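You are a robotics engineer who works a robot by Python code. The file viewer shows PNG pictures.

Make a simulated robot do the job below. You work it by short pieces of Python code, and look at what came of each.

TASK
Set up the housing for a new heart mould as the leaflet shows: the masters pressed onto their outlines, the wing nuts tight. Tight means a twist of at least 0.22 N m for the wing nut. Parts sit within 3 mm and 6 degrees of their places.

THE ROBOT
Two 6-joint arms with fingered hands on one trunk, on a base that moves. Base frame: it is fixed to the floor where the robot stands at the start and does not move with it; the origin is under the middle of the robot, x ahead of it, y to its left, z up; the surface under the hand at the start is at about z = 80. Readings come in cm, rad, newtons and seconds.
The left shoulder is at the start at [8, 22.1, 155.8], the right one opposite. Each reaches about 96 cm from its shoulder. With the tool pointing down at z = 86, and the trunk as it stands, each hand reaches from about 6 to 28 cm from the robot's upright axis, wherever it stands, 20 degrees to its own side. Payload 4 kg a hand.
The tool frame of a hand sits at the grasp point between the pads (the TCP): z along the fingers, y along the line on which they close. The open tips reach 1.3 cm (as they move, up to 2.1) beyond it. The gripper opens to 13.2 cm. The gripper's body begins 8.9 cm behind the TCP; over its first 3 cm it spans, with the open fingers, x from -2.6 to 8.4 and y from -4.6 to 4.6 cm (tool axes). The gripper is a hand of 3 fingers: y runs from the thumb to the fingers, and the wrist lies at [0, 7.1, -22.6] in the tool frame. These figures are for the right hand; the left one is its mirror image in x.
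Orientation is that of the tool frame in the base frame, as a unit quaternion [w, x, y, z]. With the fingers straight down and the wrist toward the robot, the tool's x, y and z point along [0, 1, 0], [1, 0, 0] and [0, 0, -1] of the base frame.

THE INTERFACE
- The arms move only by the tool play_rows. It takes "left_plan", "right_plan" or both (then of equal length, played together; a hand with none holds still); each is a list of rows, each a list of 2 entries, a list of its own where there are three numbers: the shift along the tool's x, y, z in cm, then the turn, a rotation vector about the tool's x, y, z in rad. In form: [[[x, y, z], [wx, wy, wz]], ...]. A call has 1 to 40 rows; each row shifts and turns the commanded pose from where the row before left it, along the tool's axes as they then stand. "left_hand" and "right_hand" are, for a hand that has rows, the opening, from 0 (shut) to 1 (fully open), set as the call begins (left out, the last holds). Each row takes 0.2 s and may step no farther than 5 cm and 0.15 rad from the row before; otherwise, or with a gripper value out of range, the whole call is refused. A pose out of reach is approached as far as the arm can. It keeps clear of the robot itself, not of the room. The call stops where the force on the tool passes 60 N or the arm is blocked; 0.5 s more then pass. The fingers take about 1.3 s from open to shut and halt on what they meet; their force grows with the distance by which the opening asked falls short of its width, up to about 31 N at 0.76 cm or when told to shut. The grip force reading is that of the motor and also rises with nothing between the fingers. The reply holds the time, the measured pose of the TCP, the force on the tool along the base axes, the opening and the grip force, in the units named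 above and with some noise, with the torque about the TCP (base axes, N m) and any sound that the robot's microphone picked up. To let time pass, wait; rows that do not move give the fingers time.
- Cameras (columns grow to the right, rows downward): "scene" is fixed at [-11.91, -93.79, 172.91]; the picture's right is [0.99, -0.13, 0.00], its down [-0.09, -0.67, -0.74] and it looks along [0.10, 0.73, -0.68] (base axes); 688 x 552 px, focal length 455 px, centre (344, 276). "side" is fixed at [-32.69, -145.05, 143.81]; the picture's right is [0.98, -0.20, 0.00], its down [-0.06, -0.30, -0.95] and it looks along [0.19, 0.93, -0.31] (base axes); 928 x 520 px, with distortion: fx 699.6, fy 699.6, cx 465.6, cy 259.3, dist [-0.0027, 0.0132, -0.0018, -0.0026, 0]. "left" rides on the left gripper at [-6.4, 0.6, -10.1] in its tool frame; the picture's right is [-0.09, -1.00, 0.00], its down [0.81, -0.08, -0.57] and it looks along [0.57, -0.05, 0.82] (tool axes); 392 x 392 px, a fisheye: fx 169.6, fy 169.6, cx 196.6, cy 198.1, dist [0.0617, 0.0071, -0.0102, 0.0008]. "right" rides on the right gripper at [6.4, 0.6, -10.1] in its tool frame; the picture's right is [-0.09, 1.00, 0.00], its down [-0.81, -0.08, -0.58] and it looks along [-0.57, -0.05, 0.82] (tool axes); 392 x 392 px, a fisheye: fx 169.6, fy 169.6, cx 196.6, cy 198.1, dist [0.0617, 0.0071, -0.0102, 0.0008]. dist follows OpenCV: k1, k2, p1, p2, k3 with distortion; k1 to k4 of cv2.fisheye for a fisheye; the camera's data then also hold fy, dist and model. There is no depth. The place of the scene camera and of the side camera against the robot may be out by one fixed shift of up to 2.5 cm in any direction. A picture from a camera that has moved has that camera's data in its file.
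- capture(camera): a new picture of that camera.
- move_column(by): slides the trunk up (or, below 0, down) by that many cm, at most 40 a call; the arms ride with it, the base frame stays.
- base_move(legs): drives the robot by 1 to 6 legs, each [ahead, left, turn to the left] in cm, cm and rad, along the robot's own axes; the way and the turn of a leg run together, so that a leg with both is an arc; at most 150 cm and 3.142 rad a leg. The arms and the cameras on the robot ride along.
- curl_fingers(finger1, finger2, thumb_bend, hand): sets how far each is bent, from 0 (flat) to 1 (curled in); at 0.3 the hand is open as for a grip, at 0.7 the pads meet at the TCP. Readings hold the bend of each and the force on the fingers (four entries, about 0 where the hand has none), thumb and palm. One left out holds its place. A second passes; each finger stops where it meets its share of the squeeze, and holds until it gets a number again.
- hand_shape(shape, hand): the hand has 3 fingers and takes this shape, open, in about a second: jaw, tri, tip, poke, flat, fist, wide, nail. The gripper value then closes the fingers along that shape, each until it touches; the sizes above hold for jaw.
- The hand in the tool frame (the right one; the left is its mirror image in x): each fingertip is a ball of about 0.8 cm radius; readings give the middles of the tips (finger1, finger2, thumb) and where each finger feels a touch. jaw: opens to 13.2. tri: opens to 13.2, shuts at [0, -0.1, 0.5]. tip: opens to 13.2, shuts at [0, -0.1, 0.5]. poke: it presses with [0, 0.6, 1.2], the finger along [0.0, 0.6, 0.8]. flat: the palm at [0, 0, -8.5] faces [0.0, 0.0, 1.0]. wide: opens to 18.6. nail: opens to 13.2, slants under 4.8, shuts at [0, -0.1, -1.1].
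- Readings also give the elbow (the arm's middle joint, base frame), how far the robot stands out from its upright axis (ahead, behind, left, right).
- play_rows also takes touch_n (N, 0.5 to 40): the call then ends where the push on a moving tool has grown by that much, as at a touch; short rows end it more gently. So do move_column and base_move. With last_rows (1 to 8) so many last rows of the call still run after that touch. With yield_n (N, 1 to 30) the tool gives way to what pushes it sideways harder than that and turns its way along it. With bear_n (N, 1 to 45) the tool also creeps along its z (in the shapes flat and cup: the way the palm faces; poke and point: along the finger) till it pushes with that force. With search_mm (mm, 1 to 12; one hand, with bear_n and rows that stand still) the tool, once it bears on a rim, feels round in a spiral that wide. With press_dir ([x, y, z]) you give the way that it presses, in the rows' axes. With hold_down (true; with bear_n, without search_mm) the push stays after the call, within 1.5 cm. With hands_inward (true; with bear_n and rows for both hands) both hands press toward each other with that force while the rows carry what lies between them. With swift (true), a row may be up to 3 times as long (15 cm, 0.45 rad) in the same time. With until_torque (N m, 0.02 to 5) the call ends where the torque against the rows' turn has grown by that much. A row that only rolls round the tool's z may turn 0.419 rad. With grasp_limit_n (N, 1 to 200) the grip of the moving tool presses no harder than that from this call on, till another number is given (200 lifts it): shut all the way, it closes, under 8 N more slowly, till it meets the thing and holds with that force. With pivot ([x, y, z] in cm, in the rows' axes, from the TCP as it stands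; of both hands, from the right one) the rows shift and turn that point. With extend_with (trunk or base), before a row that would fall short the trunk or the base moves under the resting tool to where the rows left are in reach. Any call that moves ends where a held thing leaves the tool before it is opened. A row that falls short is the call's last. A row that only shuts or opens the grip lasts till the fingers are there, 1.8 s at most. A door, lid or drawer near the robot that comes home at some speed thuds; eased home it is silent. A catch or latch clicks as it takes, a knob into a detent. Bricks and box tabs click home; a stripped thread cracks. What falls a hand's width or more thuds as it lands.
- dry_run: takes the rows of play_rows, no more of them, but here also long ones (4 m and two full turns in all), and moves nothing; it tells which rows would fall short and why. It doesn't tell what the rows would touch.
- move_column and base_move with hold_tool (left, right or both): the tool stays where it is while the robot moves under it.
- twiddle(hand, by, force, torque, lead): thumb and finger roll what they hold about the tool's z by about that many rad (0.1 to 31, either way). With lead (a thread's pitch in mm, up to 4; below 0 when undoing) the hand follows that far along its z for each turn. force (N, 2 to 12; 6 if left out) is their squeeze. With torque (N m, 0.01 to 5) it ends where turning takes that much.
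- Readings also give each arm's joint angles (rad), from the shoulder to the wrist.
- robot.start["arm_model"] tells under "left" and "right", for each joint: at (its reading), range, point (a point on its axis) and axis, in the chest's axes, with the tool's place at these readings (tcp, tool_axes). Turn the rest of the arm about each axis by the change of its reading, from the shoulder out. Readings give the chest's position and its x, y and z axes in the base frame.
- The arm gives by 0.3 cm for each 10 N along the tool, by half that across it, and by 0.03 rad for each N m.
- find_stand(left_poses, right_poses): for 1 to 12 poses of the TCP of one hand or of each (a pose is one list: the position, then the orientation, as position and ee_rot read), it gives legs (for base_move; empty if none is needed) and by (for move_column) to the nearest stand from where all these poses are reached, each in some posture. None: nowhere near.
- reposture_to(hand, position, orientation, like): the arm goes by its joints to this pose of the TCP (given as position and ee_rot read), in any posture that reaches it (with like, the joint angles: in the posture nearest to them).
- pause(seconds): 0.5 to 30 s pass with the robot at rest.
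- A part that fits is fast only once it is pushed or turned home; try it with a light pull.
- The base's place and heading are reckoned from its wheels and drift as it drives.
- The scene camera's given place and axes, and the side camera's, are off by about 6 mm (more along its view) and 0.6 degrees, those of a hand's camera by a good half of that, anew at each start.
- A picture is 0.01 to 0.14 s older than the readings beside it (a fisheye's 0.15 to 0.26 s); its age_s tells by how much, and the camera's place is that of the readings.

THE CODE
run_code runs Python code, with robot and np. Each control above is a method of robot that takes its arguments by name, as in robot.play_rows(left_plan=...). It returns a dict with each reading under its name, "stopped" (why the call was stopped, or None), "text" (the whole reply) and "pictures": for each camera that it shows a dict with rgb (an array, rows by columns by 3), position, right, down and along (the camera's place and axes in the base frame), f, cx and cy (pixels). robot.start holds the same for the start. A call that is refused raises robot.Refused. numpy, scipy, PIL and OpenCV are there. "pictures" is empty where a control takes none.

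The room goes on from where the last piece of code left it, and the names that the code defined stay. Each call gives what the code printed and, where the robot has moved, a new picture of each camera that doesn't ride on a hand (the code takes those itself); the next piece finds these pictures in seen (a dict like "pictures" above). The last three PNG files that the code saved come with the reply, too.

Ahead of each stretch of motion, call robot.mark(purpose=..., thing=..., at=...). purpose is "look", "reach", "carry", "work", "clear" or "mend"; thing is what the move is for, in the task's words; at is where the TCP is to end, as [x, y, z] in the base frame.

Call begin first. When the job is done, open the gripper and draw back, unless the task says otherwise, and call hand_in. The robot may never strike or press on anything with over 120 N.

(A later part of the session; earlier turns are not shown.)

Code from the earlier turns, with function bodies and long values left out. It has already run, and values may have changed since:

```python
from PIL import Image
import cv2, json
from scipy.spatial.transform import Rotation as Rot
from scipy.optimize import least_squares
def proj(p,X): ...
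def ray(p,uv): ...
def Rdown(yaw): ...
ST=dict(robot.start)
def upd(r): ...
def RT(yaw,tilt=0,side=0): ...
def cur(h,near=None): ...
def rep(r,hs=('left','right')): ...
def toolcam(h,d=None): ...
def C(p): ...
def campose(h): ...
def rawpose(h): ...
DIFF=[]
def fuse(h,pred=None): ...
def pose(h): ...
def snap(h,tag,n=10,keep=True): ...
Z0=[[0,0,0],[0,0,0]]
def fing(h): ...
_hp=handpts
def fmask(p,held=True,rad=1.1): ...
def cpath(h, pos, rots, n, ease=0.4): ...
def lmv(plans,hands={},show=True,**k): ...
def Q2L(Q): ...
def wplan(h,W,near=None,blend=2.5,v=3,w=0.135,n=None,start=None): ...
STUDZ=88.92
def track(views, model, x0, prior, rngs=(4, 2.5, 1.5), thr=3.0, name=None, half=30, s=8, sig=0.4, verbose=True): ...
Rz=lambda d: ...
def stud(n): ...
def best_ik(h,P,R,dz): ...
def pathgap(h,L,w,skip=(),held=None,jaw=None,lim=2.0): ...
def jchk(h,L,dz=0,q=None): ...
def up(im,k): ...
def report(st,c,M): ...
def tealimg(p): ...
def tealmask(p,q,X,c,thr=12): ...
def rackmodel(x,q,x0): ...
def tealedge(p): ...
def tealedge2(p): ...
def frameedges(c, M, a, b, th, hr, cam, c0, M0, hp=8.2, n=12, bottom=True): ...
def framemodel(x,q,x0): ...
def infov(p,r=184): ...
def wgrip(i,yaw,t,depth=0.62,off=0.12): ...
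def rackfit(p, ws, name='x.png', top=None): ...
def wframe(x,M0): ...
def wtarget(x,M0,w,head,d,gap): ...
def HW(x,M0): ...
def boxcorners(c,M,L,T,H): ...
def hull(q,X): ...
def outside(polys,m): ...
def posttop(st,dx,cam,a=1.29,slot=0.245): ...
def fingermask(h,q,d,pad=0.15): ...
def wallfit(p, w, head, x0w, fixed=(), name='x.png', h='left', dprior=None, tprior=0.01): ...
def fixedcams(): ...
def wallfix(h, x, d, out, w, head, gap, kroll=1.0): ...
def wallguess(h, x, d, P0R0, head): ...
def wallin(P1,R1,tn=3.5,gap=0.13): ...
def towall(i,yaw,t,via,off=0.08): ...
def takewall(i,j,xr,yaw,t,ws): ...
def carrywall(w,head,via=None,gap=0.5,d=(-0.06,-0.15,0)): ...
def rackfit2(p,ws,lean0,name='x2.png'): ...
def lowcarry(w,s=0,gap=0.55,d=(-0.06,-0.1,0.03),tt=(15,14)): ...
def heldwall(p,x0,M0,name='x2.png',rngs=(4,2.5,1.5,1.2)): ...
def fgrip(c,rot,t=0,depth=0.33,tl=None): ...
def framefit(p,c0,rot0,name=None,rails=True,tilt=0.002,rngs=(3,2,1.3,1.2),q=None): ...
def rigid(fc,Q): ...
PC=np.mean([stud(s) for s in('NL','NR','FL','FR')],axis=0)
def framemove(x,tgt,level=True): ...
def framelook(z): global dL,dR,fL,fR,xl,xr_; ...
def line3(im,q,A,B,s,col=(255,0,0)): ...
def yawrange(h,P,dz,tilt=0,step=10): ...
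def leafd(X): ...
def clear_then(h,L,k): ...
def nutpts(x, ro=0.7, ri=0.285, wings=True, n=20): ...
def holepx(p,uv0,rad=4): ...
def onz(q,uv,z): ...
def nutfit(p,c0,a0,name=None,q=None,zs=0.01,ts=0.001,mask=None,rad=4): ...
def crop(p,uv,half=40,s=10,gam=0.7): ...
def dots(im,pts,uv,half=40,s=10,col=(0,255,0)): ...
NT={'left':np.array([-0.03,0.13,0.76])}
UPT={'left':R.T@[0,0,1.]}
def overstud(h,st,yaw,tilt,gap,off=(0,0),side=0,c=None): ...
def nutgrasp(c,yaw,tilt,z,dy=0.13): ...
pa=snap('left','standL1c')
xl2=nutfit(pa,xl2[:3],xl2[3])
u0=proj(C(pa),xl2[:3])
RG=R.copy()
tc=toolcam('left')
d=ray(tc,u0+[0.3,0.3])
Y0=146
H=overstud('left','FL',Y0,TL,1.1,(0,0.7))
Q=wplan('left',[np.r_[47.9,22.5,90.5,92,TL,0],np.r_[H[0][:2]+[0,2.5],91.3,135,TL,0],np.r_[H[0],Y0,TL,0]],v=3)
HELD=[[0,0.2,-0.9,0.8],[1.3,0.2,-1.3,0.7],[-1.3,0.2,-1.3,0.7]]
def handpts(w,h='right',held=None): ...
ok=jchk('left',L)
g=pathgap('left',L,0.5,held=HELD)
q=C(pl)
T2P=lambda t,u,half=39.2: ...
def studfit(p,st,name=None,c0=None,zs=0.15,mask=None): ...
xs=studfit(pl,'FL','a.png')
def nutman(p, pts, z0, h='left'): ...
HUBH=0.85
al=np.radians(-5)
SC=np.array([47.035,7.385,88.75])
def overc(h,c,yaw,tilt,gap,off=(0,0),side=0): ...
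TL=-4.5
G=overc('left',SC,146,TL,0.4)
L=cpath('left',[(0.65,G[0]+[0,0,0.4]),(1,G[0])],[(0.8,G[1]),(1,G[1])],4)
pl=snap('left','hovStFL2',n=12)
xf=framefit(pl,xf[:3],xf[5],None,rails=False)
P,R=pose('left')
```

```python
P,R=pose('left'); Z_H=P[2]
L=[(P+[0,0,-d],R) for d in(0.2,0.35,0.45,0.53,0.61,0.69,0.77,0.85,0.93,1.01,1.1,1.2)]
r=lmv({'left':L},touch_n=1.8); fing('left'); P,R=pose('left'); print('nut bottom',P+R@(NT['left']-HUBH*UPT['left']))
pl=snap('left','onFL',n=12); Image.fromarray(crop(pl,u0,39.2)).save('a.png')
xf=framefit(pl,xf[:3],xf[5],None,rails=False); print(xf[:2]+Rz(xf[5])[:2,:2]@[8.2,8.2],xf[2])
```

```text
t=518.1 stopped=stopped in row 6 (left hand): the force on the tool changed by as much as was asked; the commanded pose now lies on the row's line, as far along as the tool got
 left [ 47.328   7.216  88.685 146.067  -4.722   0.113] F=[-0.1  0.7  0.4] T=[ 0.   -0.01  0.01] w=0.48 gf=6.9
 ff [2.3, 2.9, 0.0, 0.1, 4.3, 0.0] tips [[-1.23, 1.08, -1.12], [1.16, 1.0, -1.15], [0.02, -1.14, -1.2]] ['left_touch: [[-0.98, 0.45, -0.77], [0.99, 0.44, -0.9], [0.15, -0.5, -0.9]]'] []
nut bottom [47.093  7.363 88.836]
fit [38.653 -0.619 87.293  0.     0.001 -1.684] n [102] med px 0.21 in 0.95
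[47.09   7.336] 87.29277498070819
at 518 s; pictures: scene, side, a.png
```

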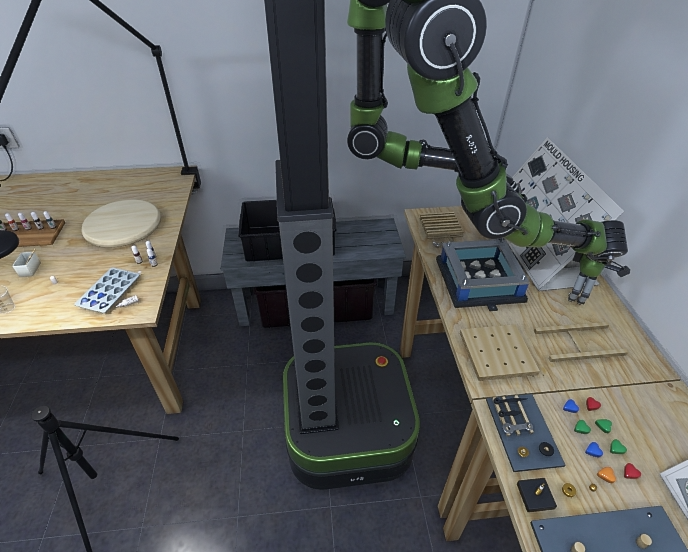

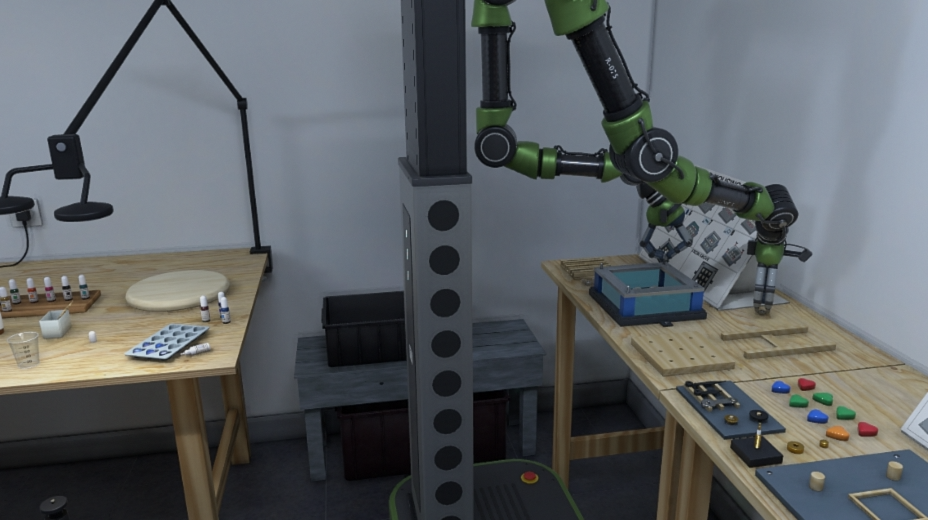

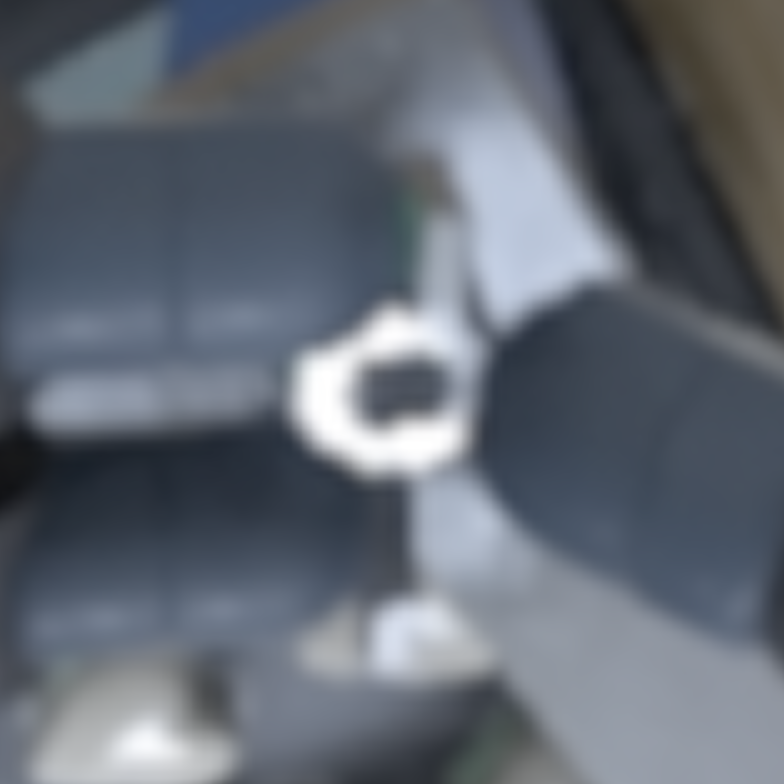

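```python
def nutstate(h,p,xf,st):
    xf=framefit(p,xf[:3],xf[5],None,rails=False); sx,sy=np.sign(stud(st)-PC); s=np.r_[xf[:2]+Rz(xf[5])[:2,:2]@[sx*8.2,sy*8.2],xf[2]]
    P,R=p['tcp']; b=P+R@(NT[h]-HUBH*UPT[h]); print('hole',s,'nut bottom - hole',b-s); return xf,s
P,R=pose('left'); PD_=(R.T@[0,0,-1.]).tolist()
robot.mark(purpose='work',thing='wing nut',at=[47.3,7.2,88.5])
r=lmv({'left':[Z0]*6},bear_n=3,press_dir=PD_); fing('left')
pl=snap('left','pressFL',n=12); Image.fromarray(crop(pl,u0,39.2)).save('a.png'); xf,s=nutstate('left',pl,xf,'FL'); print(r['text'][-600:])
```

```text
t=519.7 stopped=None
 left [ 47.381   7.216  87.918 146.064  -4.759   0.087] F=[-0.2  0.4  0. ] T=[0.01 0.01 0.01] w=0.47 gf=7.0
 ff [2.2, 3.0, 0.1, 0.1, 4.2, 0.1] tips [[-1.23, 1.08, -1.12], [1.16, 1.0, -1.15], [0.02, -1.14, -1.2]] ['left_touch: [[-1.0, 0.34, -0.69], [0.94, 0.45, -0.83], [0.08, -0.51, -0.87]]'] []
fit [38.69  -0.71  87.119 -0.    -0.001 -1.379] n [106] med px 0.25 in 0.93
Traceback (most recent call last):
  File "code292", line 2, in nutstate
    xf=framefit(p,xf[:3],xf[5],None,rails=False); sx,sy=np.sign(stud(st)-PC); s=np.r_[xf[:2]+Rz(xf[5])[:2,:2]@[sx*8.2,sy*8.2],xf[2]]
                                                                ~~~~^^^^
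  File "code166", line 17, in stud
    def stud(n): return gpoint('rod'+n+'t',G)[:2]
                        ~~~~~~^^^^^^^^^^^^^^^
  File "code19", line 13, in gpoint
    return _gp(n,G)
  File "code12", line 23, in gpoint
    if n.startswith('rod'): return np.r_[np.array([G['px'],G['py']])+rot2(G['pt'])@[ROW[n[3]]*G['a'],COL[n[4]]*G['a']],G['pz'] if n[5]=='b' else G['rz']]
                                                   ~^^^^^^
TypeError: tuple indices must be integers or slices, not str
at 520 s; pictures: scene, side, a.png
```

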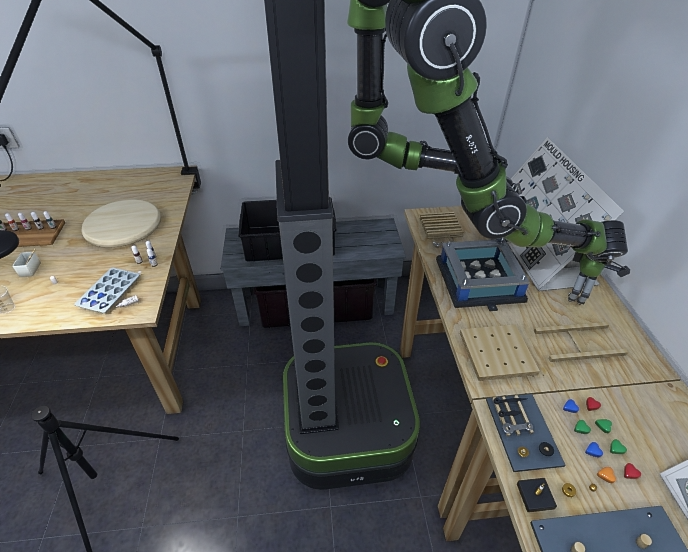

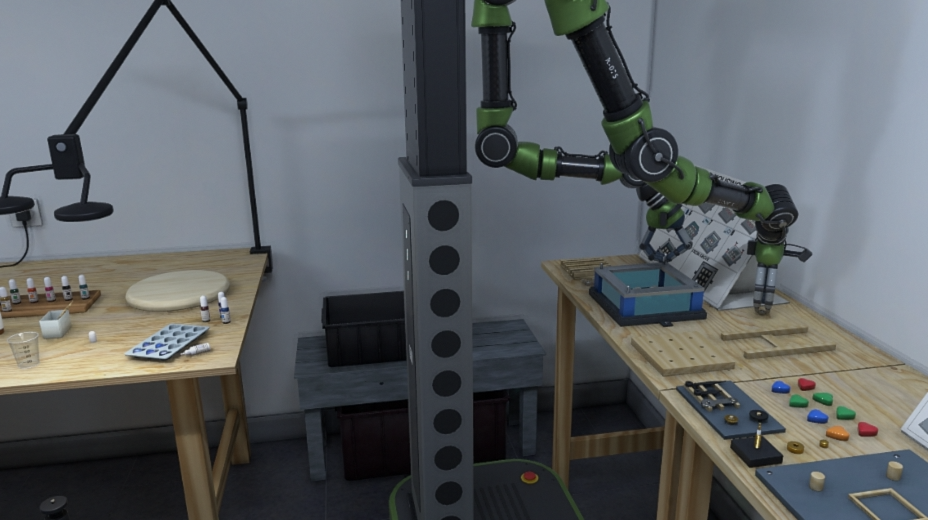

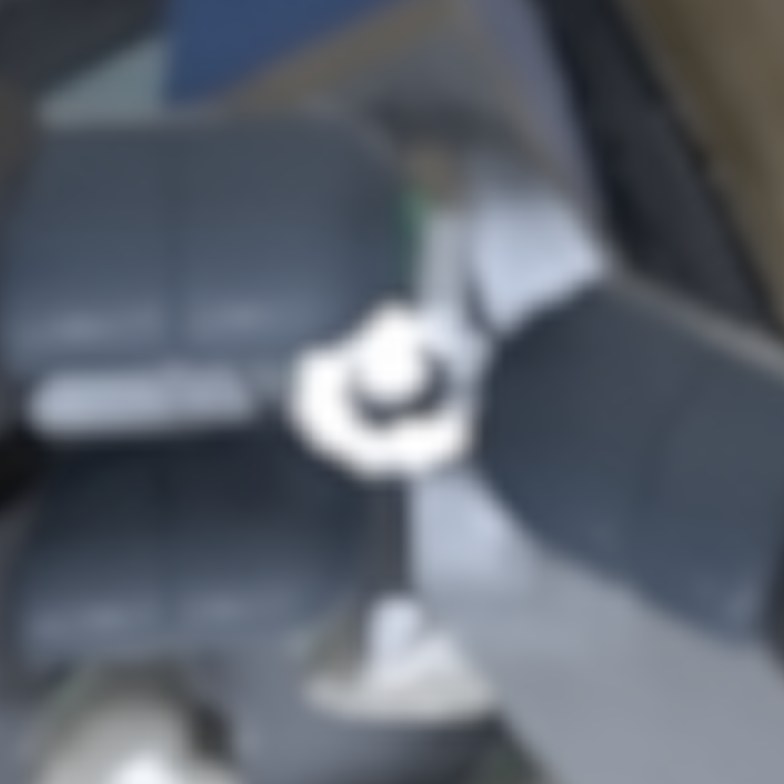

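```python
STUDS={'NL':np.array([30.596,7.692]),'FL':np.array([46.988,7.309]),'NR':np.array([30.21,-8.70]),'FR':np.array([46.61,-9.08])}
def stud(n): return STUDS[n].copy()
xf,s=nutstate('left',pl,xf,'FL')
r=lmv({'left':[Z0]*7},bear_n=3,press_dir=PD_); fing('left')
pl=snap('left','pressFL2',n=12); Image.fromarray(crop(pl,u0,39.2)).save('a.png'); xf,s=nutstate('left',pl,xf,'FL'); print(r['text'][-500:])
```

```text
fit [38.69  -0.71  87.119 -0.    -0.001 -1.379] n [106] med px 0.25 in 0.93
hole [47.085  7.291 87.119] nut bottom - hole [0.06  0.072 0.95 ]
t=521.2 stopped=None
 left [ 47.348   7.334  87.68  146.11   -4.808   0.134] F=[-1.2  1.5  2.5] T=[ 0.   -0.01 -0.03] w=0.45 gf=7.2
 ff [3.5, 3.5, 0.0, 0.0, 5.5, 0.1] tips [[-1.23, 1.08, -1.12], [1.25, 1.1, -1.13], [0.03, -1.09, -1.4]] ['left_touch: [[-0.98, 0.43, -0.86], [1.09, 0.5, -1.04], [0.11, -0.35, -0.95]]'] []
fit [38.657 -0.331 87.242 -0.007 -0.    -1.204] n [101] med px 0.18 in 0.91
hole [47.027  7.695 87.242] nut bottom - hole [ 0.085 -0.214  0.589]
, 0.0, 0.1]
right_fingertips: [[1.27, 2.02, 0.46], [-1.15, 1.99, 0.58], [-0.02, -2.03, 0.4]]
right_joint angles: [-0.068, 0.38, 0.0, 0.902, 0.614, -0.929, 1.974]
right_elbow: [25.55, -20.92, 120.77]
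left joints allow a turn about the tool's z of: [2.443, -0.175]
trunk travel left (down, up): [-79.6, 4.4]
robot x, y, heading: [-0.24, -0.15, -0.0]
stands out: [68.5, 29.0, 31.1, 29.7]
chest position: [0.24, -0.04, 154.27]
chest axes: [[1.0, 0.0, -0.0017], [0.0, 1.0, -0.0001], [0.0017, 0.0001, 1.0]]
at 521 s; pictures: scene, side, a.png
```

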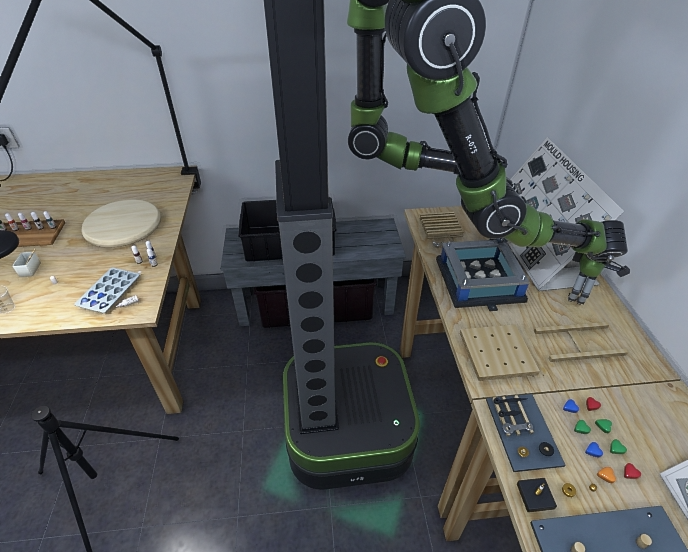

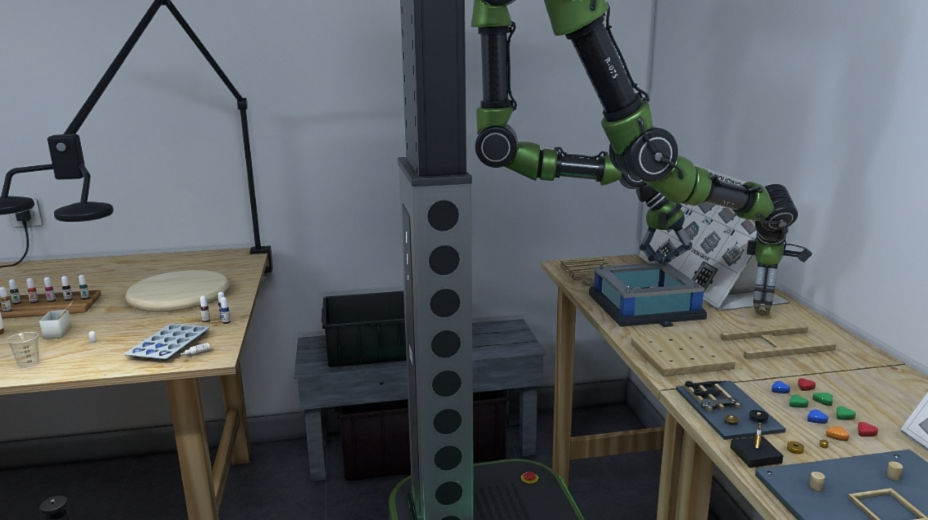

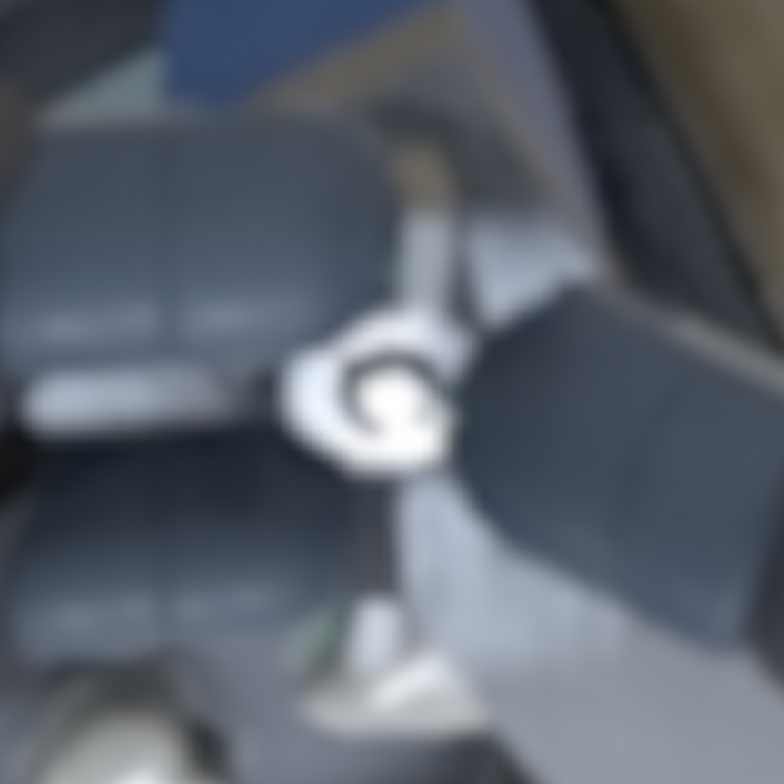

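```python
def turnrows(h,deg,step=0.14):
    R=pose(h)[1]; ax=R.T@[0,0,-1.]; n=int(np.ceil(abs(np.radians(deg))/step)); return [[[0,0,0],(ax*np.radians(deg)/n).tolist()] for i in range(n)],ax.tolist()
def pivmove(h,rows,piv,**k):
    r=upd(robot.play_rows(**{h+'_plan':rows},pivot=[float(v) for v in piv],**k)); fuse(h); rep(r,[h]); fing(h); return r
rows,ax=turnrows('left',106); PIV=np.array([0.01,0.24,-0.8]); P,R=pose('left'); AX0=P+R@PIV; print(AX0)
r=pivmove('left',rows+[Z0]*2,PIV,bear_n=2.5,press_dir=ax,until_torque=0.15); P,R=pose('left'); print(P+R@PIV)
pl=snap('left','turnFL',n=12); Image.fromarray(np.hstack([up(pl['rgb'],2),crop(pl,u0,39.2)])).save('a.png'); xf,s=nutstate('left',pl,np.r_[38.65,-0.62,87.2,0,0,-1.45],'FL')
```

```text
[47.09   7.498 88.457]
t=524.7 stopped=None
 left [46.831  7.189 87.81  40.142 -4.686  0.237] F=[-0.6  3.   1.5] T=[-0.04  0.02  0.04] w=0.36 gf=5.1
 ff [3.8, 2.6, 0.0, 0.0, 5.0, 0.1] tips [[-1.23, 1.08, -1.12], [1.18, 0.88, -1.11], [-0.01, -1.05, -1.21]] ['left_touch: [[-1.24, 0.37, -0.92], [0.82, 0.5, -0.81], [-0.02, -0.53, -0.82]]'] []
[47.059  7.391 88.588]
fit [38.513 -0.681 87.335 -0.    -0.002 -1.419] n [92] med px 0.21 in 0.92
hole [46.914  7.314 87.335] nut bottom - hole [0.122 0.061 0.626]
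at 525 s; pictures: scene, side, a.png
```

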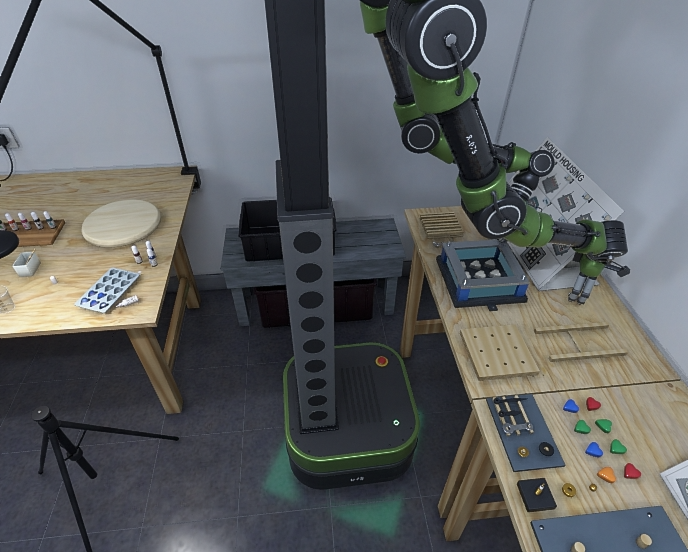

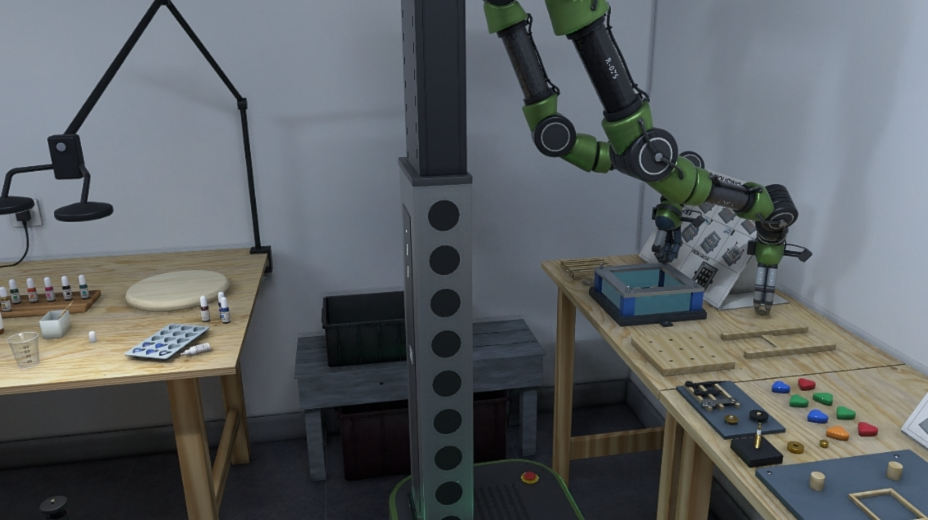

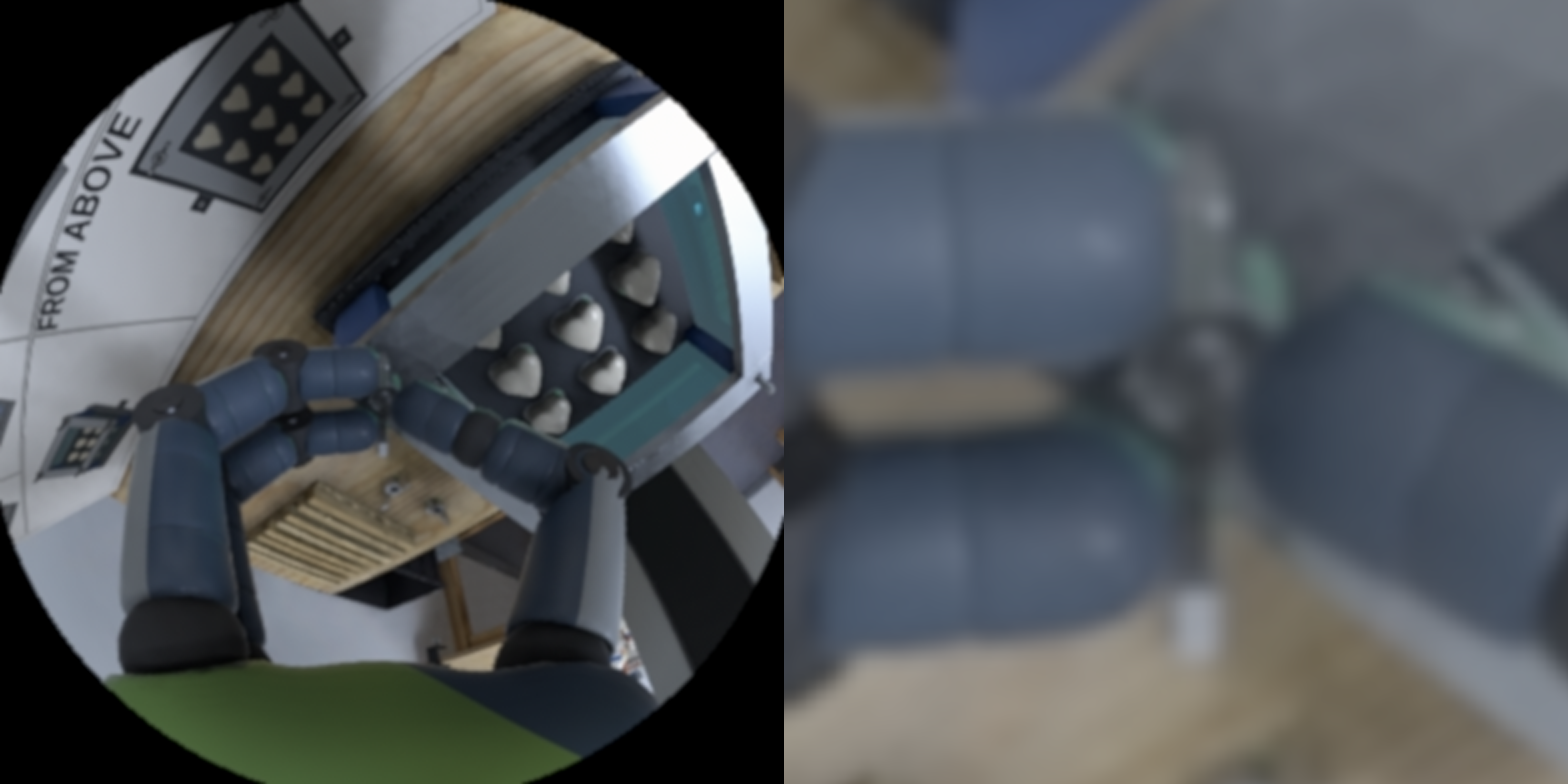

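```python
AX=np.array([47.02,7.36]); FZ=87.25
def thumbpose(h,ax,az,rad,z,R,tip):
    a=np.radians(az); return np.r_[ax[:2]+rad*np.array([np.cos(a),np.sin(a)]),z]-R@tip,R
TIP=np.array([0,-5.35,0.4]); RS=RT(65,-3); P,R=pose('left')
E=thumbpose('left',AX,215,2.1,FZ+1.7,RS,TIP); print(E[0])
L=[(P+[0,0,0.7],R),(P+[0,0,1.7],R)]
mid=thumbpose('left',AX,218,3.6,FZ+1.9,RT(52,-4),TIP); L+=[((L[-1][0]+mid[0])/2,RT(46,-4.4)),mid,thumbpose('left',AX,216,2.7,FZ+1.8,RT(59,-3.5),TIP),E]
print(pathgap('left',L[2:],9,skip=('rodFL',)), pathgap('left',[thumbpose('left',AX,a,1.75,FZ+1.35,RS,TIP) for a in range(0,360,30)],9,skip=('rodFL',))); jchk('left',L+[thumbpose('left',AX,a,1.75,FZ+1.35,RS,TIP) for a in range(0,360,30)])
robot.mark(purpose='work',thing='wing nut',at=[float(v) for v in E[0]])
r=lmv({'left':L+L[-1:]*2},{'left':9/13.2}); fing('left')
pl=snap('left','spinFL0',n=16); uu=proj(C(pl),np.r_[AX,88.6]); Image.fromarray(np.hstack([up(pl['rgb'],2),crop(pl,uu,39.2)])).save('a.png'); xf,s=nutstate('left',pl,xf,'FL')
```

```text
[47.567 11.017 89.069]
{'fL': 0.7, 'fF': 0.7, 'pFL': 1.5, 'wL': 1.7, 'wF': 1.9} {'pFL': 1.2, 'wF': 1.1, 'fL': 0.3, 'fF': 0.3, 'wL': 1.1}
left n 18 bad [] margins [1.669 1.301 1.14  2.153 0.062 1.745] end [-0.07   0.248  1.202  0.701 -1.729  1.219] dq 0.15
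t=526.6 stopped=None
 left [47.568 11.067 89.029 65.002 -3.064 -0.035] F=[-0.9 -0.5  0.2] T=[ 0.02  0.02 -0.02] w=8.86 gf=0.1
 ff [0.0, 0.0, 0.0, 0.1, 0.0, 0.1] tips [[-1.21, 5.22, 0.46], [1.24, 5.32, 0.52], [-0.04, -5.4, 0.36]] [] []
fit [38.592 -0.576 87.268 -0.001 -0.003 -1.191] n [129] med px 0.2 in 0.85
hole [46.961  7.452 87.268] nut bottom - hole [0.713 3.867 1.919]
at 527 s; pictures: scene, side, a.png
```

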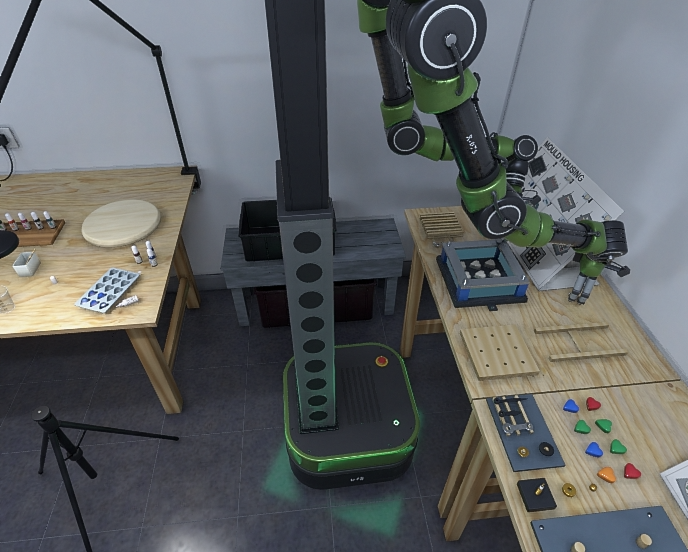

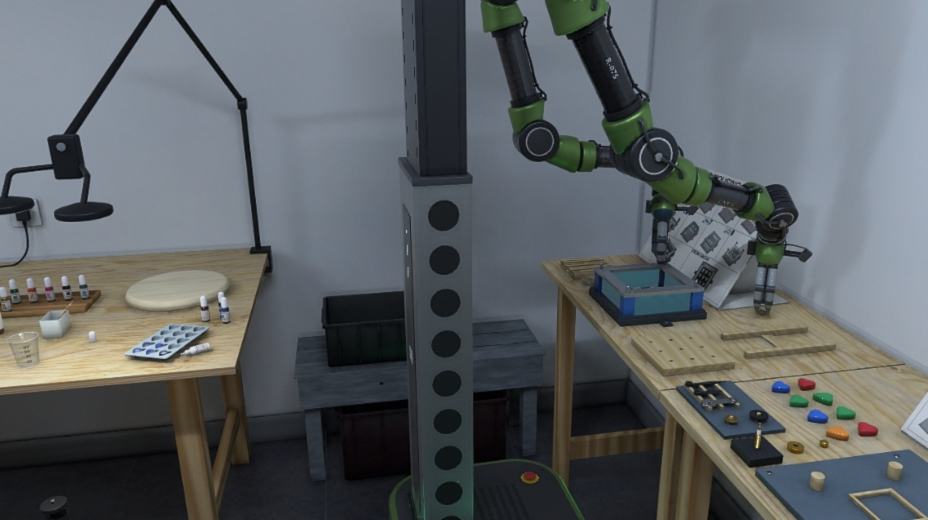

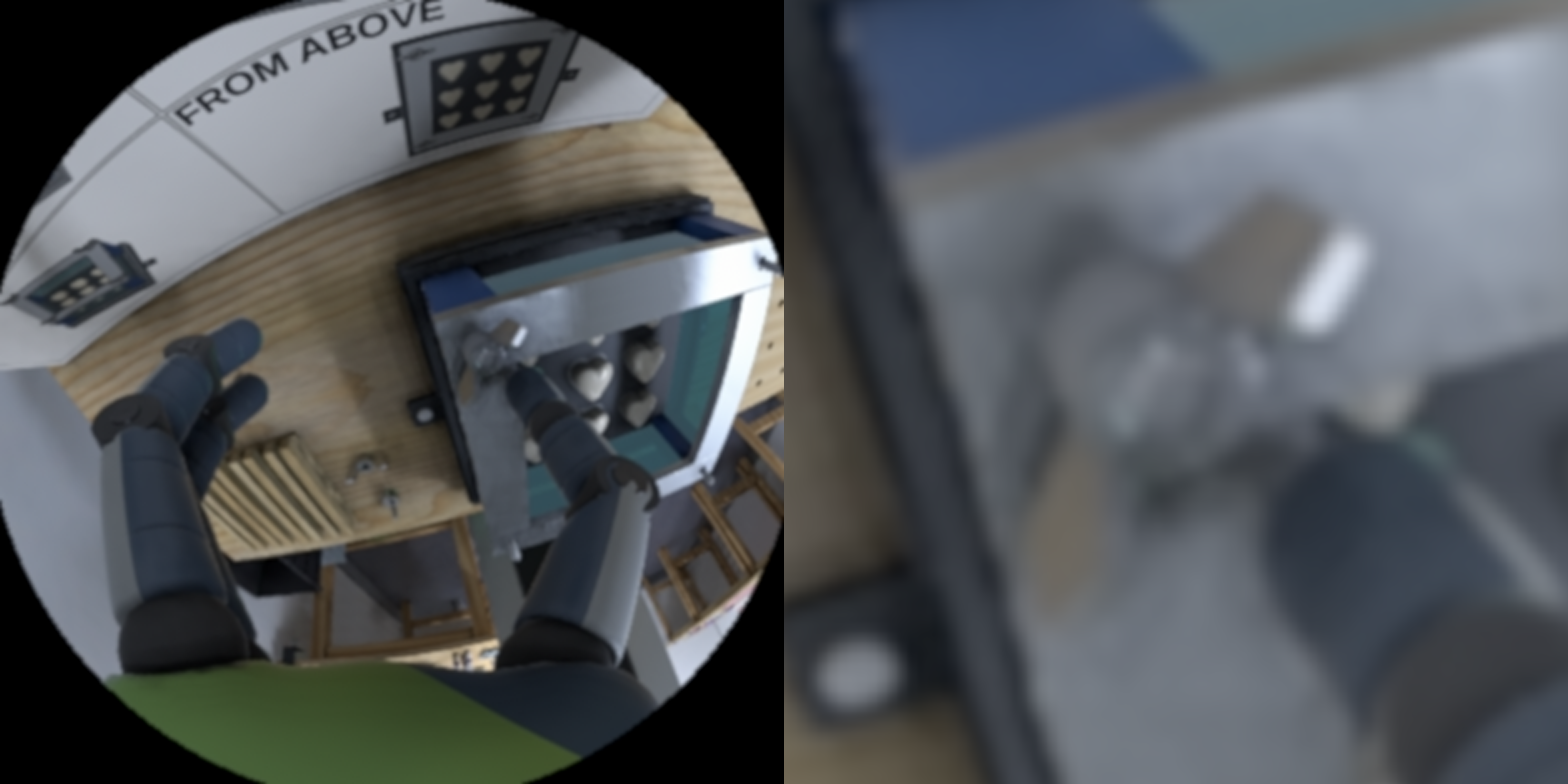

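```python
WO=np.array([[0.72,0.12],[1.7,0.75],[1.82,1.3],[1.72,1.62],[1.1,1.65],[0.75,0.85]])
def nutwire(c,z,az):
    a=np.linspace(0,2*np.pi,28); X=[np.c_[0.72*np.cos(a),0.72*np.sin(a),0*a+k] for k in(0,0.85)]
    W=np.vstack([np.linspace(WO[i],WO[i+1],6) for i in range(len(WO)-1)])
    for sg in(1,-1):
        for v in(0.16,-0.16): X.append(np.c_[sg*W[:,0],v+0*W[:,0],W[:,1]])
    return np.vstack(X)@Rz(az).T+np.r_[c[:2],z]
def shownut(p,s,hts,az,name):
    q=C(p); u=proj(q,s+[0,0,1.3]); a=np.linspace(0,6.28,12); ims=[]
    for hh in hts:
        im=crop(p,u,30); dots(im,proj(q,nutwire(s,s[2]+hh,az)),u,30); dots(im,proj(q,s+np.c_[0.19*np.cos(a),0.19*np.sin(a),0*a+1.55]),u,30,col=(255,0,0)); cv2.putText(im,'%.2f'%hh,(5,20),0,0.6,(255,255,0),1); ims.append(im)
    Image.fromarray(np.hstack(ims)).save(name)
shownut(pl,s,[0.55,0.2],130,'a.png'); p_spin0=pl; s0=s.copy(); fc0=fixedcams()
AX=(s[:2]+np.array([47.02,7.36]))/2; TIP=np.array([-0.02,-5.38,0.38]); RS=pose('left')[1]; RS=RT(65,-3)
def circle(h,ax,az0,deg,rad,z0,z1,R,tip,step=22.5):
    n=int(np.ceil(deg/step)); k=1/np.cos(np.radians(deg/n)/2)**0.67
    return [thumbpose(h,ax,az0-deg*(i+1)/n,rad*k,z0+(z1-z0)*(i+1)/n,R,tip) for i in range(n)]
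def thumbnow(h,ax):
    P,R=pose(h); T=P+R@np.array(ST[h+'_fingertips'][2]); v=T[:2]-ax[:2]; return np.degrees(np.arctan2(v[1],v[0])),np.linalg.norm(v),T[2]
L=[thumbpose('left',AX,192,1.85,FZ+1.62,RS,TIP)]+circle('left',AX,192,337,1.72,FZ+1.6,FZ+1.5,RS,TIP)
r=lmv({'left':L+L[-1:]},touch_n=4); fing('left'); print(thumbnow('left',AX))
pl=snap('left','spinFL1',n=16); xf,s=nutstate('left',pl,xf,'FL'); shownut(pl,s,[0.55,0.2],thumbnow('left',AX)[0]-32,'b.png')
```

```text
t=528.7 stopped=stopped in row 6 (left hand): the force on the tool changed by as much as was asked; the commanded pose now lies on the row's line, as far along as the tool got
 left [48.463 13.724 88.882 64.954 -3.039 -0.046] F=[ 0.1 -0.3 -0.5] T=[ 0.   -0.01 -0.02] w=8.87 gf=0.1
 ff [0.1, 0.0, 0.1, 0.0, 0.1, 0.0] tips [[-1.21, 5.22, 0.46], [1.24, 5.32, 0.52], [0.06, -5.12, 0.52]] [] []
(np.float64(114.18327983714765), np.float64(1.8482010143287577), np.float64(88.63460453865802))
fit [38.562 -0.881 87.189 -0.001  0.    -1.145] n [85] med px 0.22 in 0.82
hole [46.924  7.154 87.189] nut bottom - hole [1.646 6.822 1.852]
at 529 s; pictures: scene, side, a.png, b.png
```

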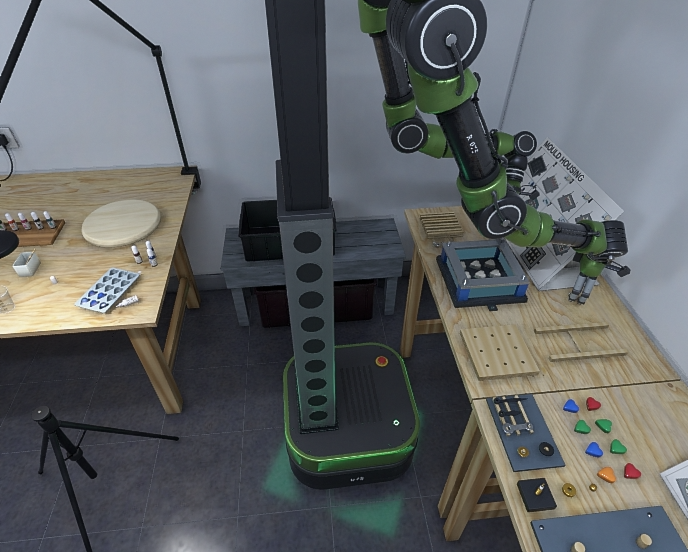

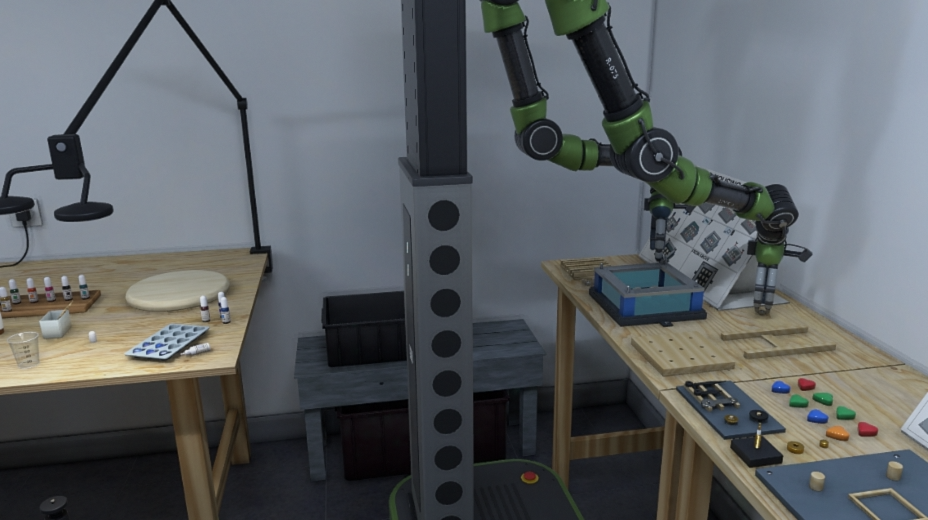

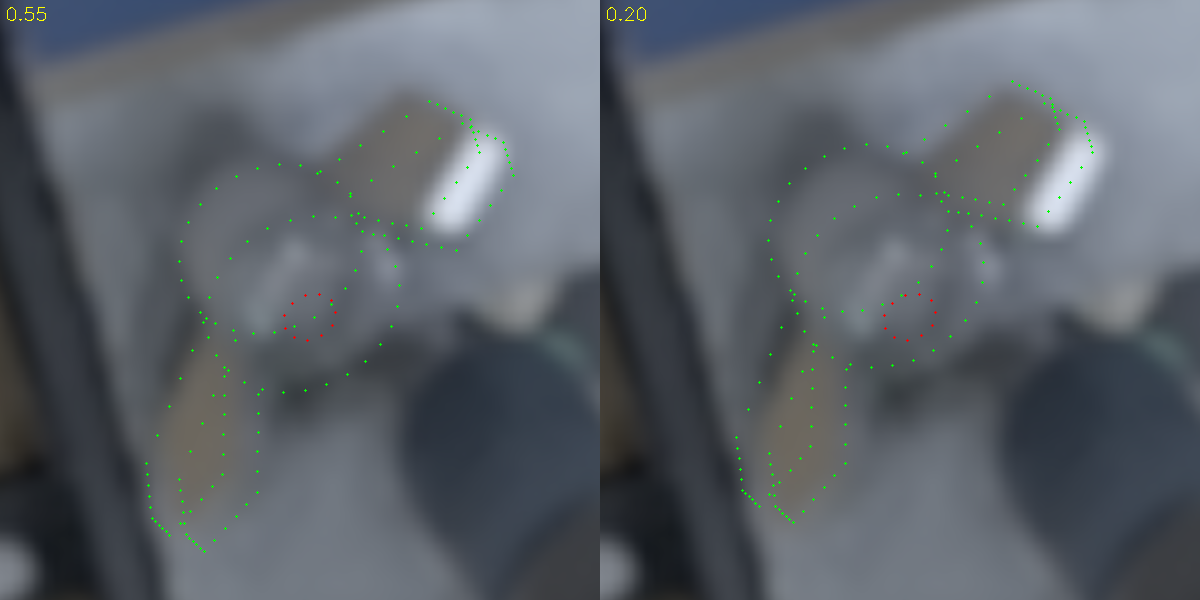

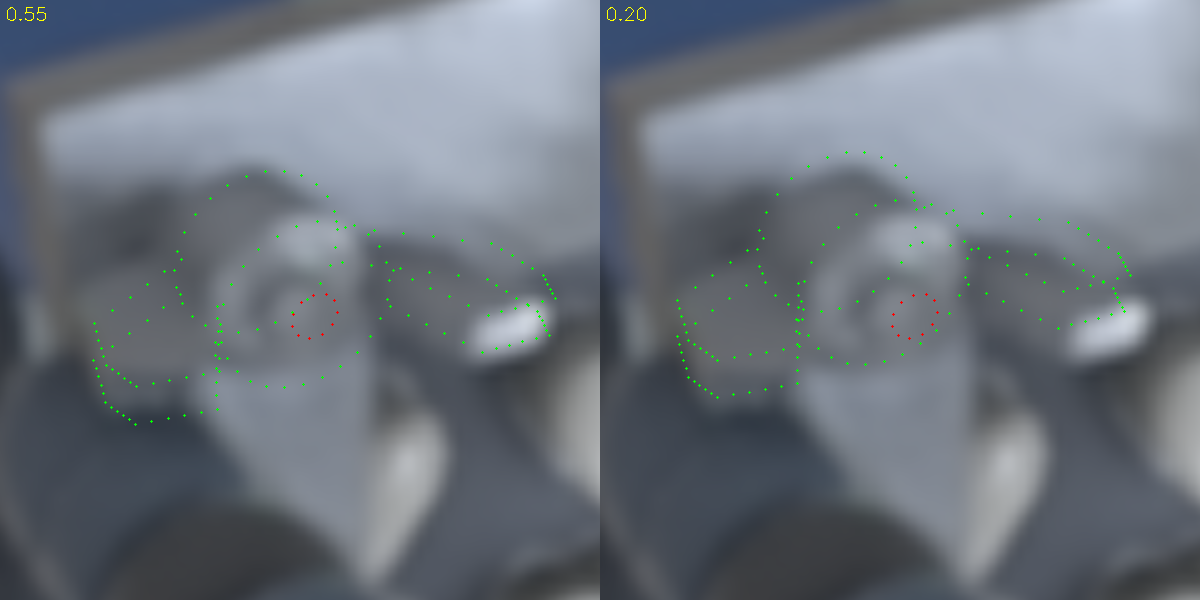

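```python
tc=toolcam('left')
def onx(uv,x): d=ray(tc,uv); return tc['position']+d*(x-tc['position'][0])/d[0]
im=up(np.asarray(p_spin0['rgb'])[160:280,230:350]*1.3,7).copy()
for y in np.arange(-9,-4,1.):
    for z in np.arange(-5,2,1.):
        u=proj(tc,np.array([0,y,z])); c=(int((u[0]+.5-230)*7),int((u[1]+.5-160)*7)); cv2.circle(im,c,2,(255,255,0),-1); cv2.putText(im,'%g,%g'%(y,z),(c[0]+3,c[1]),0,0.35,(255,255,0),1)
im2=up(np.asarray(pl['rgb'])[160:280,230:350]*1.3,7).copy()
Image.fromarray(np.hstack([im,im2])).save('a.png')
print(np.abs(np.asarray(pl['rgb'])[215:260,285:335]-np.asarray(p_spin0['rgb'])[215:260,285:335]).mean())
print(r['text'][-900:])
print(DIFF[-3:])
```

```text
11.434944444444444
ot: [0.026, 0.951, -0.307, -0.005]
right_contact_force: [0.5, 0.4, -1.0]
right_wrist_torque: [0.03, 0.0, 0.0]
right_width: 2.26
right_finger_force: 0.1
right_shape: jaw
right_bend: [0.63, 0.63, 0.63]
right_finger forces: [0.0, 0.1, 0.0, 0.0, 0.1, 0.0]
right_fingertips: [[1.27, 2.02, 0.46], [-1.15, 1.99, 0.58], [-0.02, -2.03, 0.4]]
right_joint angles: [-0.068, 0.377, 0.0, 0.908, 0.613, -0.93, 1.976]
right_elbow: [25.31, -20.95, 121.05]
left joints allow a turn about the tool's z of: [0.524, -1.745]
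trunk travel left (down, up): [-79.6, 4.4]
robot x, y, heading: [-0.23, -0.15, -0.0]
stands out: [68.6, 29.0, 29.4, 29.7]
chest position: [0.45, 0.08, 154.29]
chest axes: [[1.0, 0.0001, -0.0028], [-0.0001, 1.0, 0.0], [0.0028, 0.0, 1.0]]
stopped in row 6 (left hand): the force on the tool changed by as much as was asked; the commanded pose now lies on the row's line, as far along as the tool got
[('left', array([ 0.001,  0.015, -0.162]), None), ('left', array([ 0.02 , -0.096,  0.23 ]), array([ 0.002,  0.089, -0.072])), ('left', array([-0.019, -0.067,  0.079]), None)]
at 529 s; pictures: a.png
```

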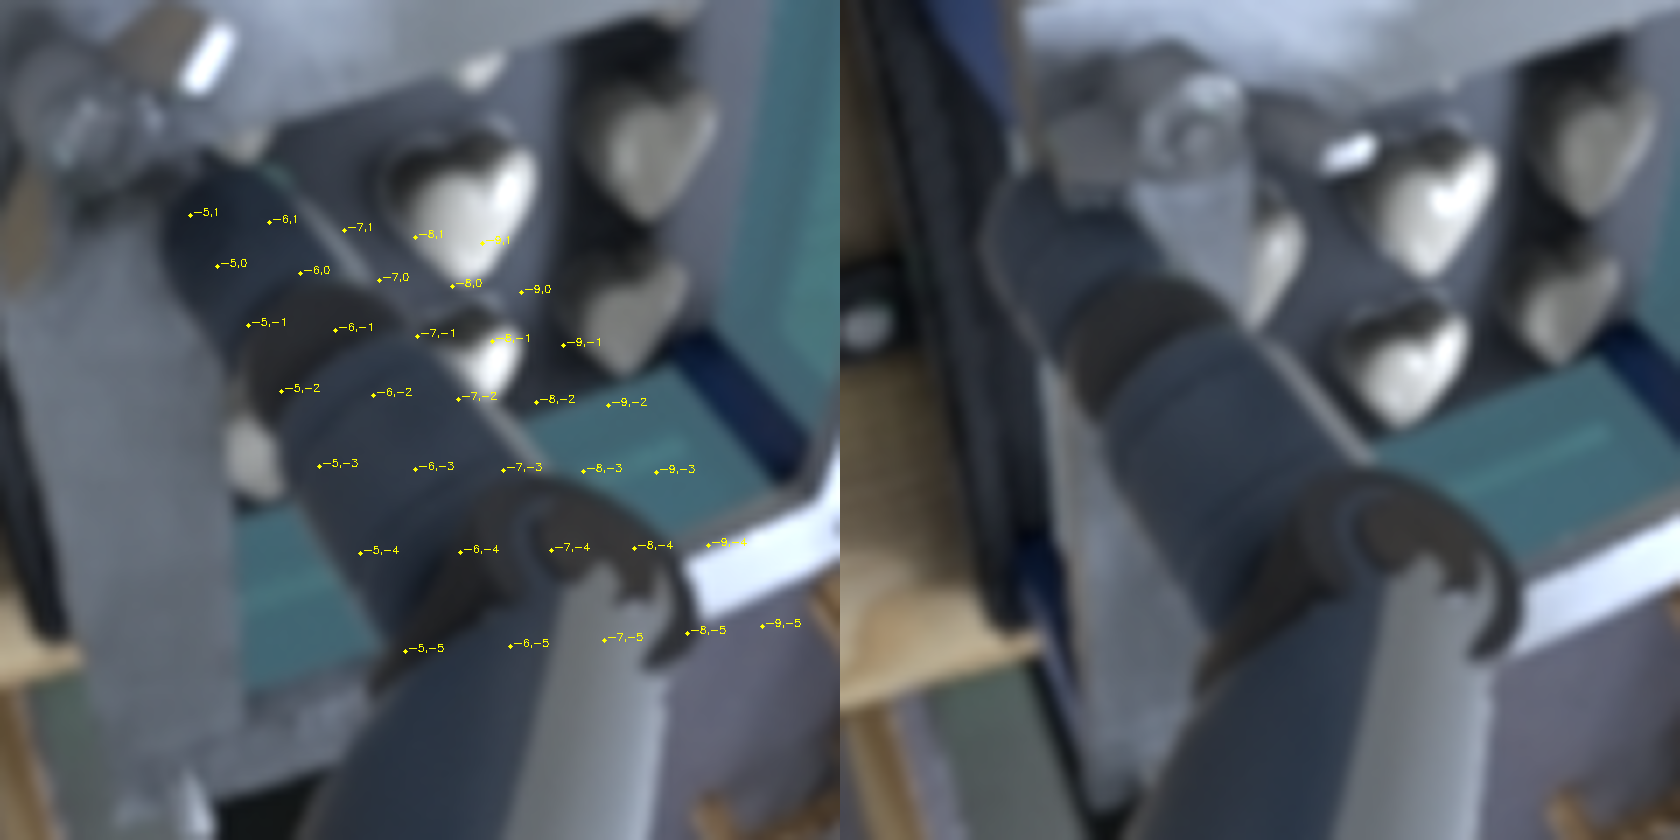

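```python
def cornerfit(p,st,c0,zs=0.03,name=None,far=8):
    q=C(p); sx,sy=np.sign(stud(st)-PC); M=Rz(-1.4); X=[];T=[]
    for u in np.linspace(-far,1.2,24):
        X+=[M@[sx*1.405,sy*u,0],M@[sx*u,sy*1.405,0]]; T+=[M[:,1],M[:,0]]
    for u in np.linspace(-far,-2,12):
        X+=[M@[-sx*1.408,sy*u,0],M@[sx*u,-sy*1.408,0]]; T+=[M[:,1],M[:,0]]
    X=np.array(X); T=np.array(T); m1=fmask(p,False,rad=1.2); m2=infov(p); un=proj(q,c0+[0,0,1]); rn=1.9/np.linalg.norm(q['position']-c0)*172
    m=lambda e:m1(e) and m2(e) and np.linalg.norm(e-un)>rn*0.8
    x=track([(p,q,m)],lambda x,q,x0:(X+x,T),c0,[0.3,0.3,zs],rngs=(3,2,1.2),thr=2.5)
    if name: u=proj(q,x); uv=proj(q,X+x); Image.fromarray(dots(crop(p,u,78,5),uv[[m(e) for e in uv]],u,78,5)).save(name)
    return x
print(cornerfit(p_spin0,'FL',np.array([46.97,7.35,87.25]),name='a.png'),cornerfit(pl,'FL',np.array([46.97,7.3,87.25]),name='b.png'))
print(rawpose('left')[0],campose('left')[0],L[3][0],L[4][0],L[5][0])
```

```text
fit [46.953  7.441 87.251] n [66] med px 0.13 in 0.98
fit [46.972  7.271 87.247] n [47] med px 0.17 in 0.81
[46.953  7.441 87.251] [46.972  7.271 87.247]
[48.47 13.76 88.92] [48.457 13.688 88.845] [48.262 13.736 88.928] [48.885 14.005 88.921] [49.564 14.016 88.915]
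at 529 s; pictures: a.png, b.png
```

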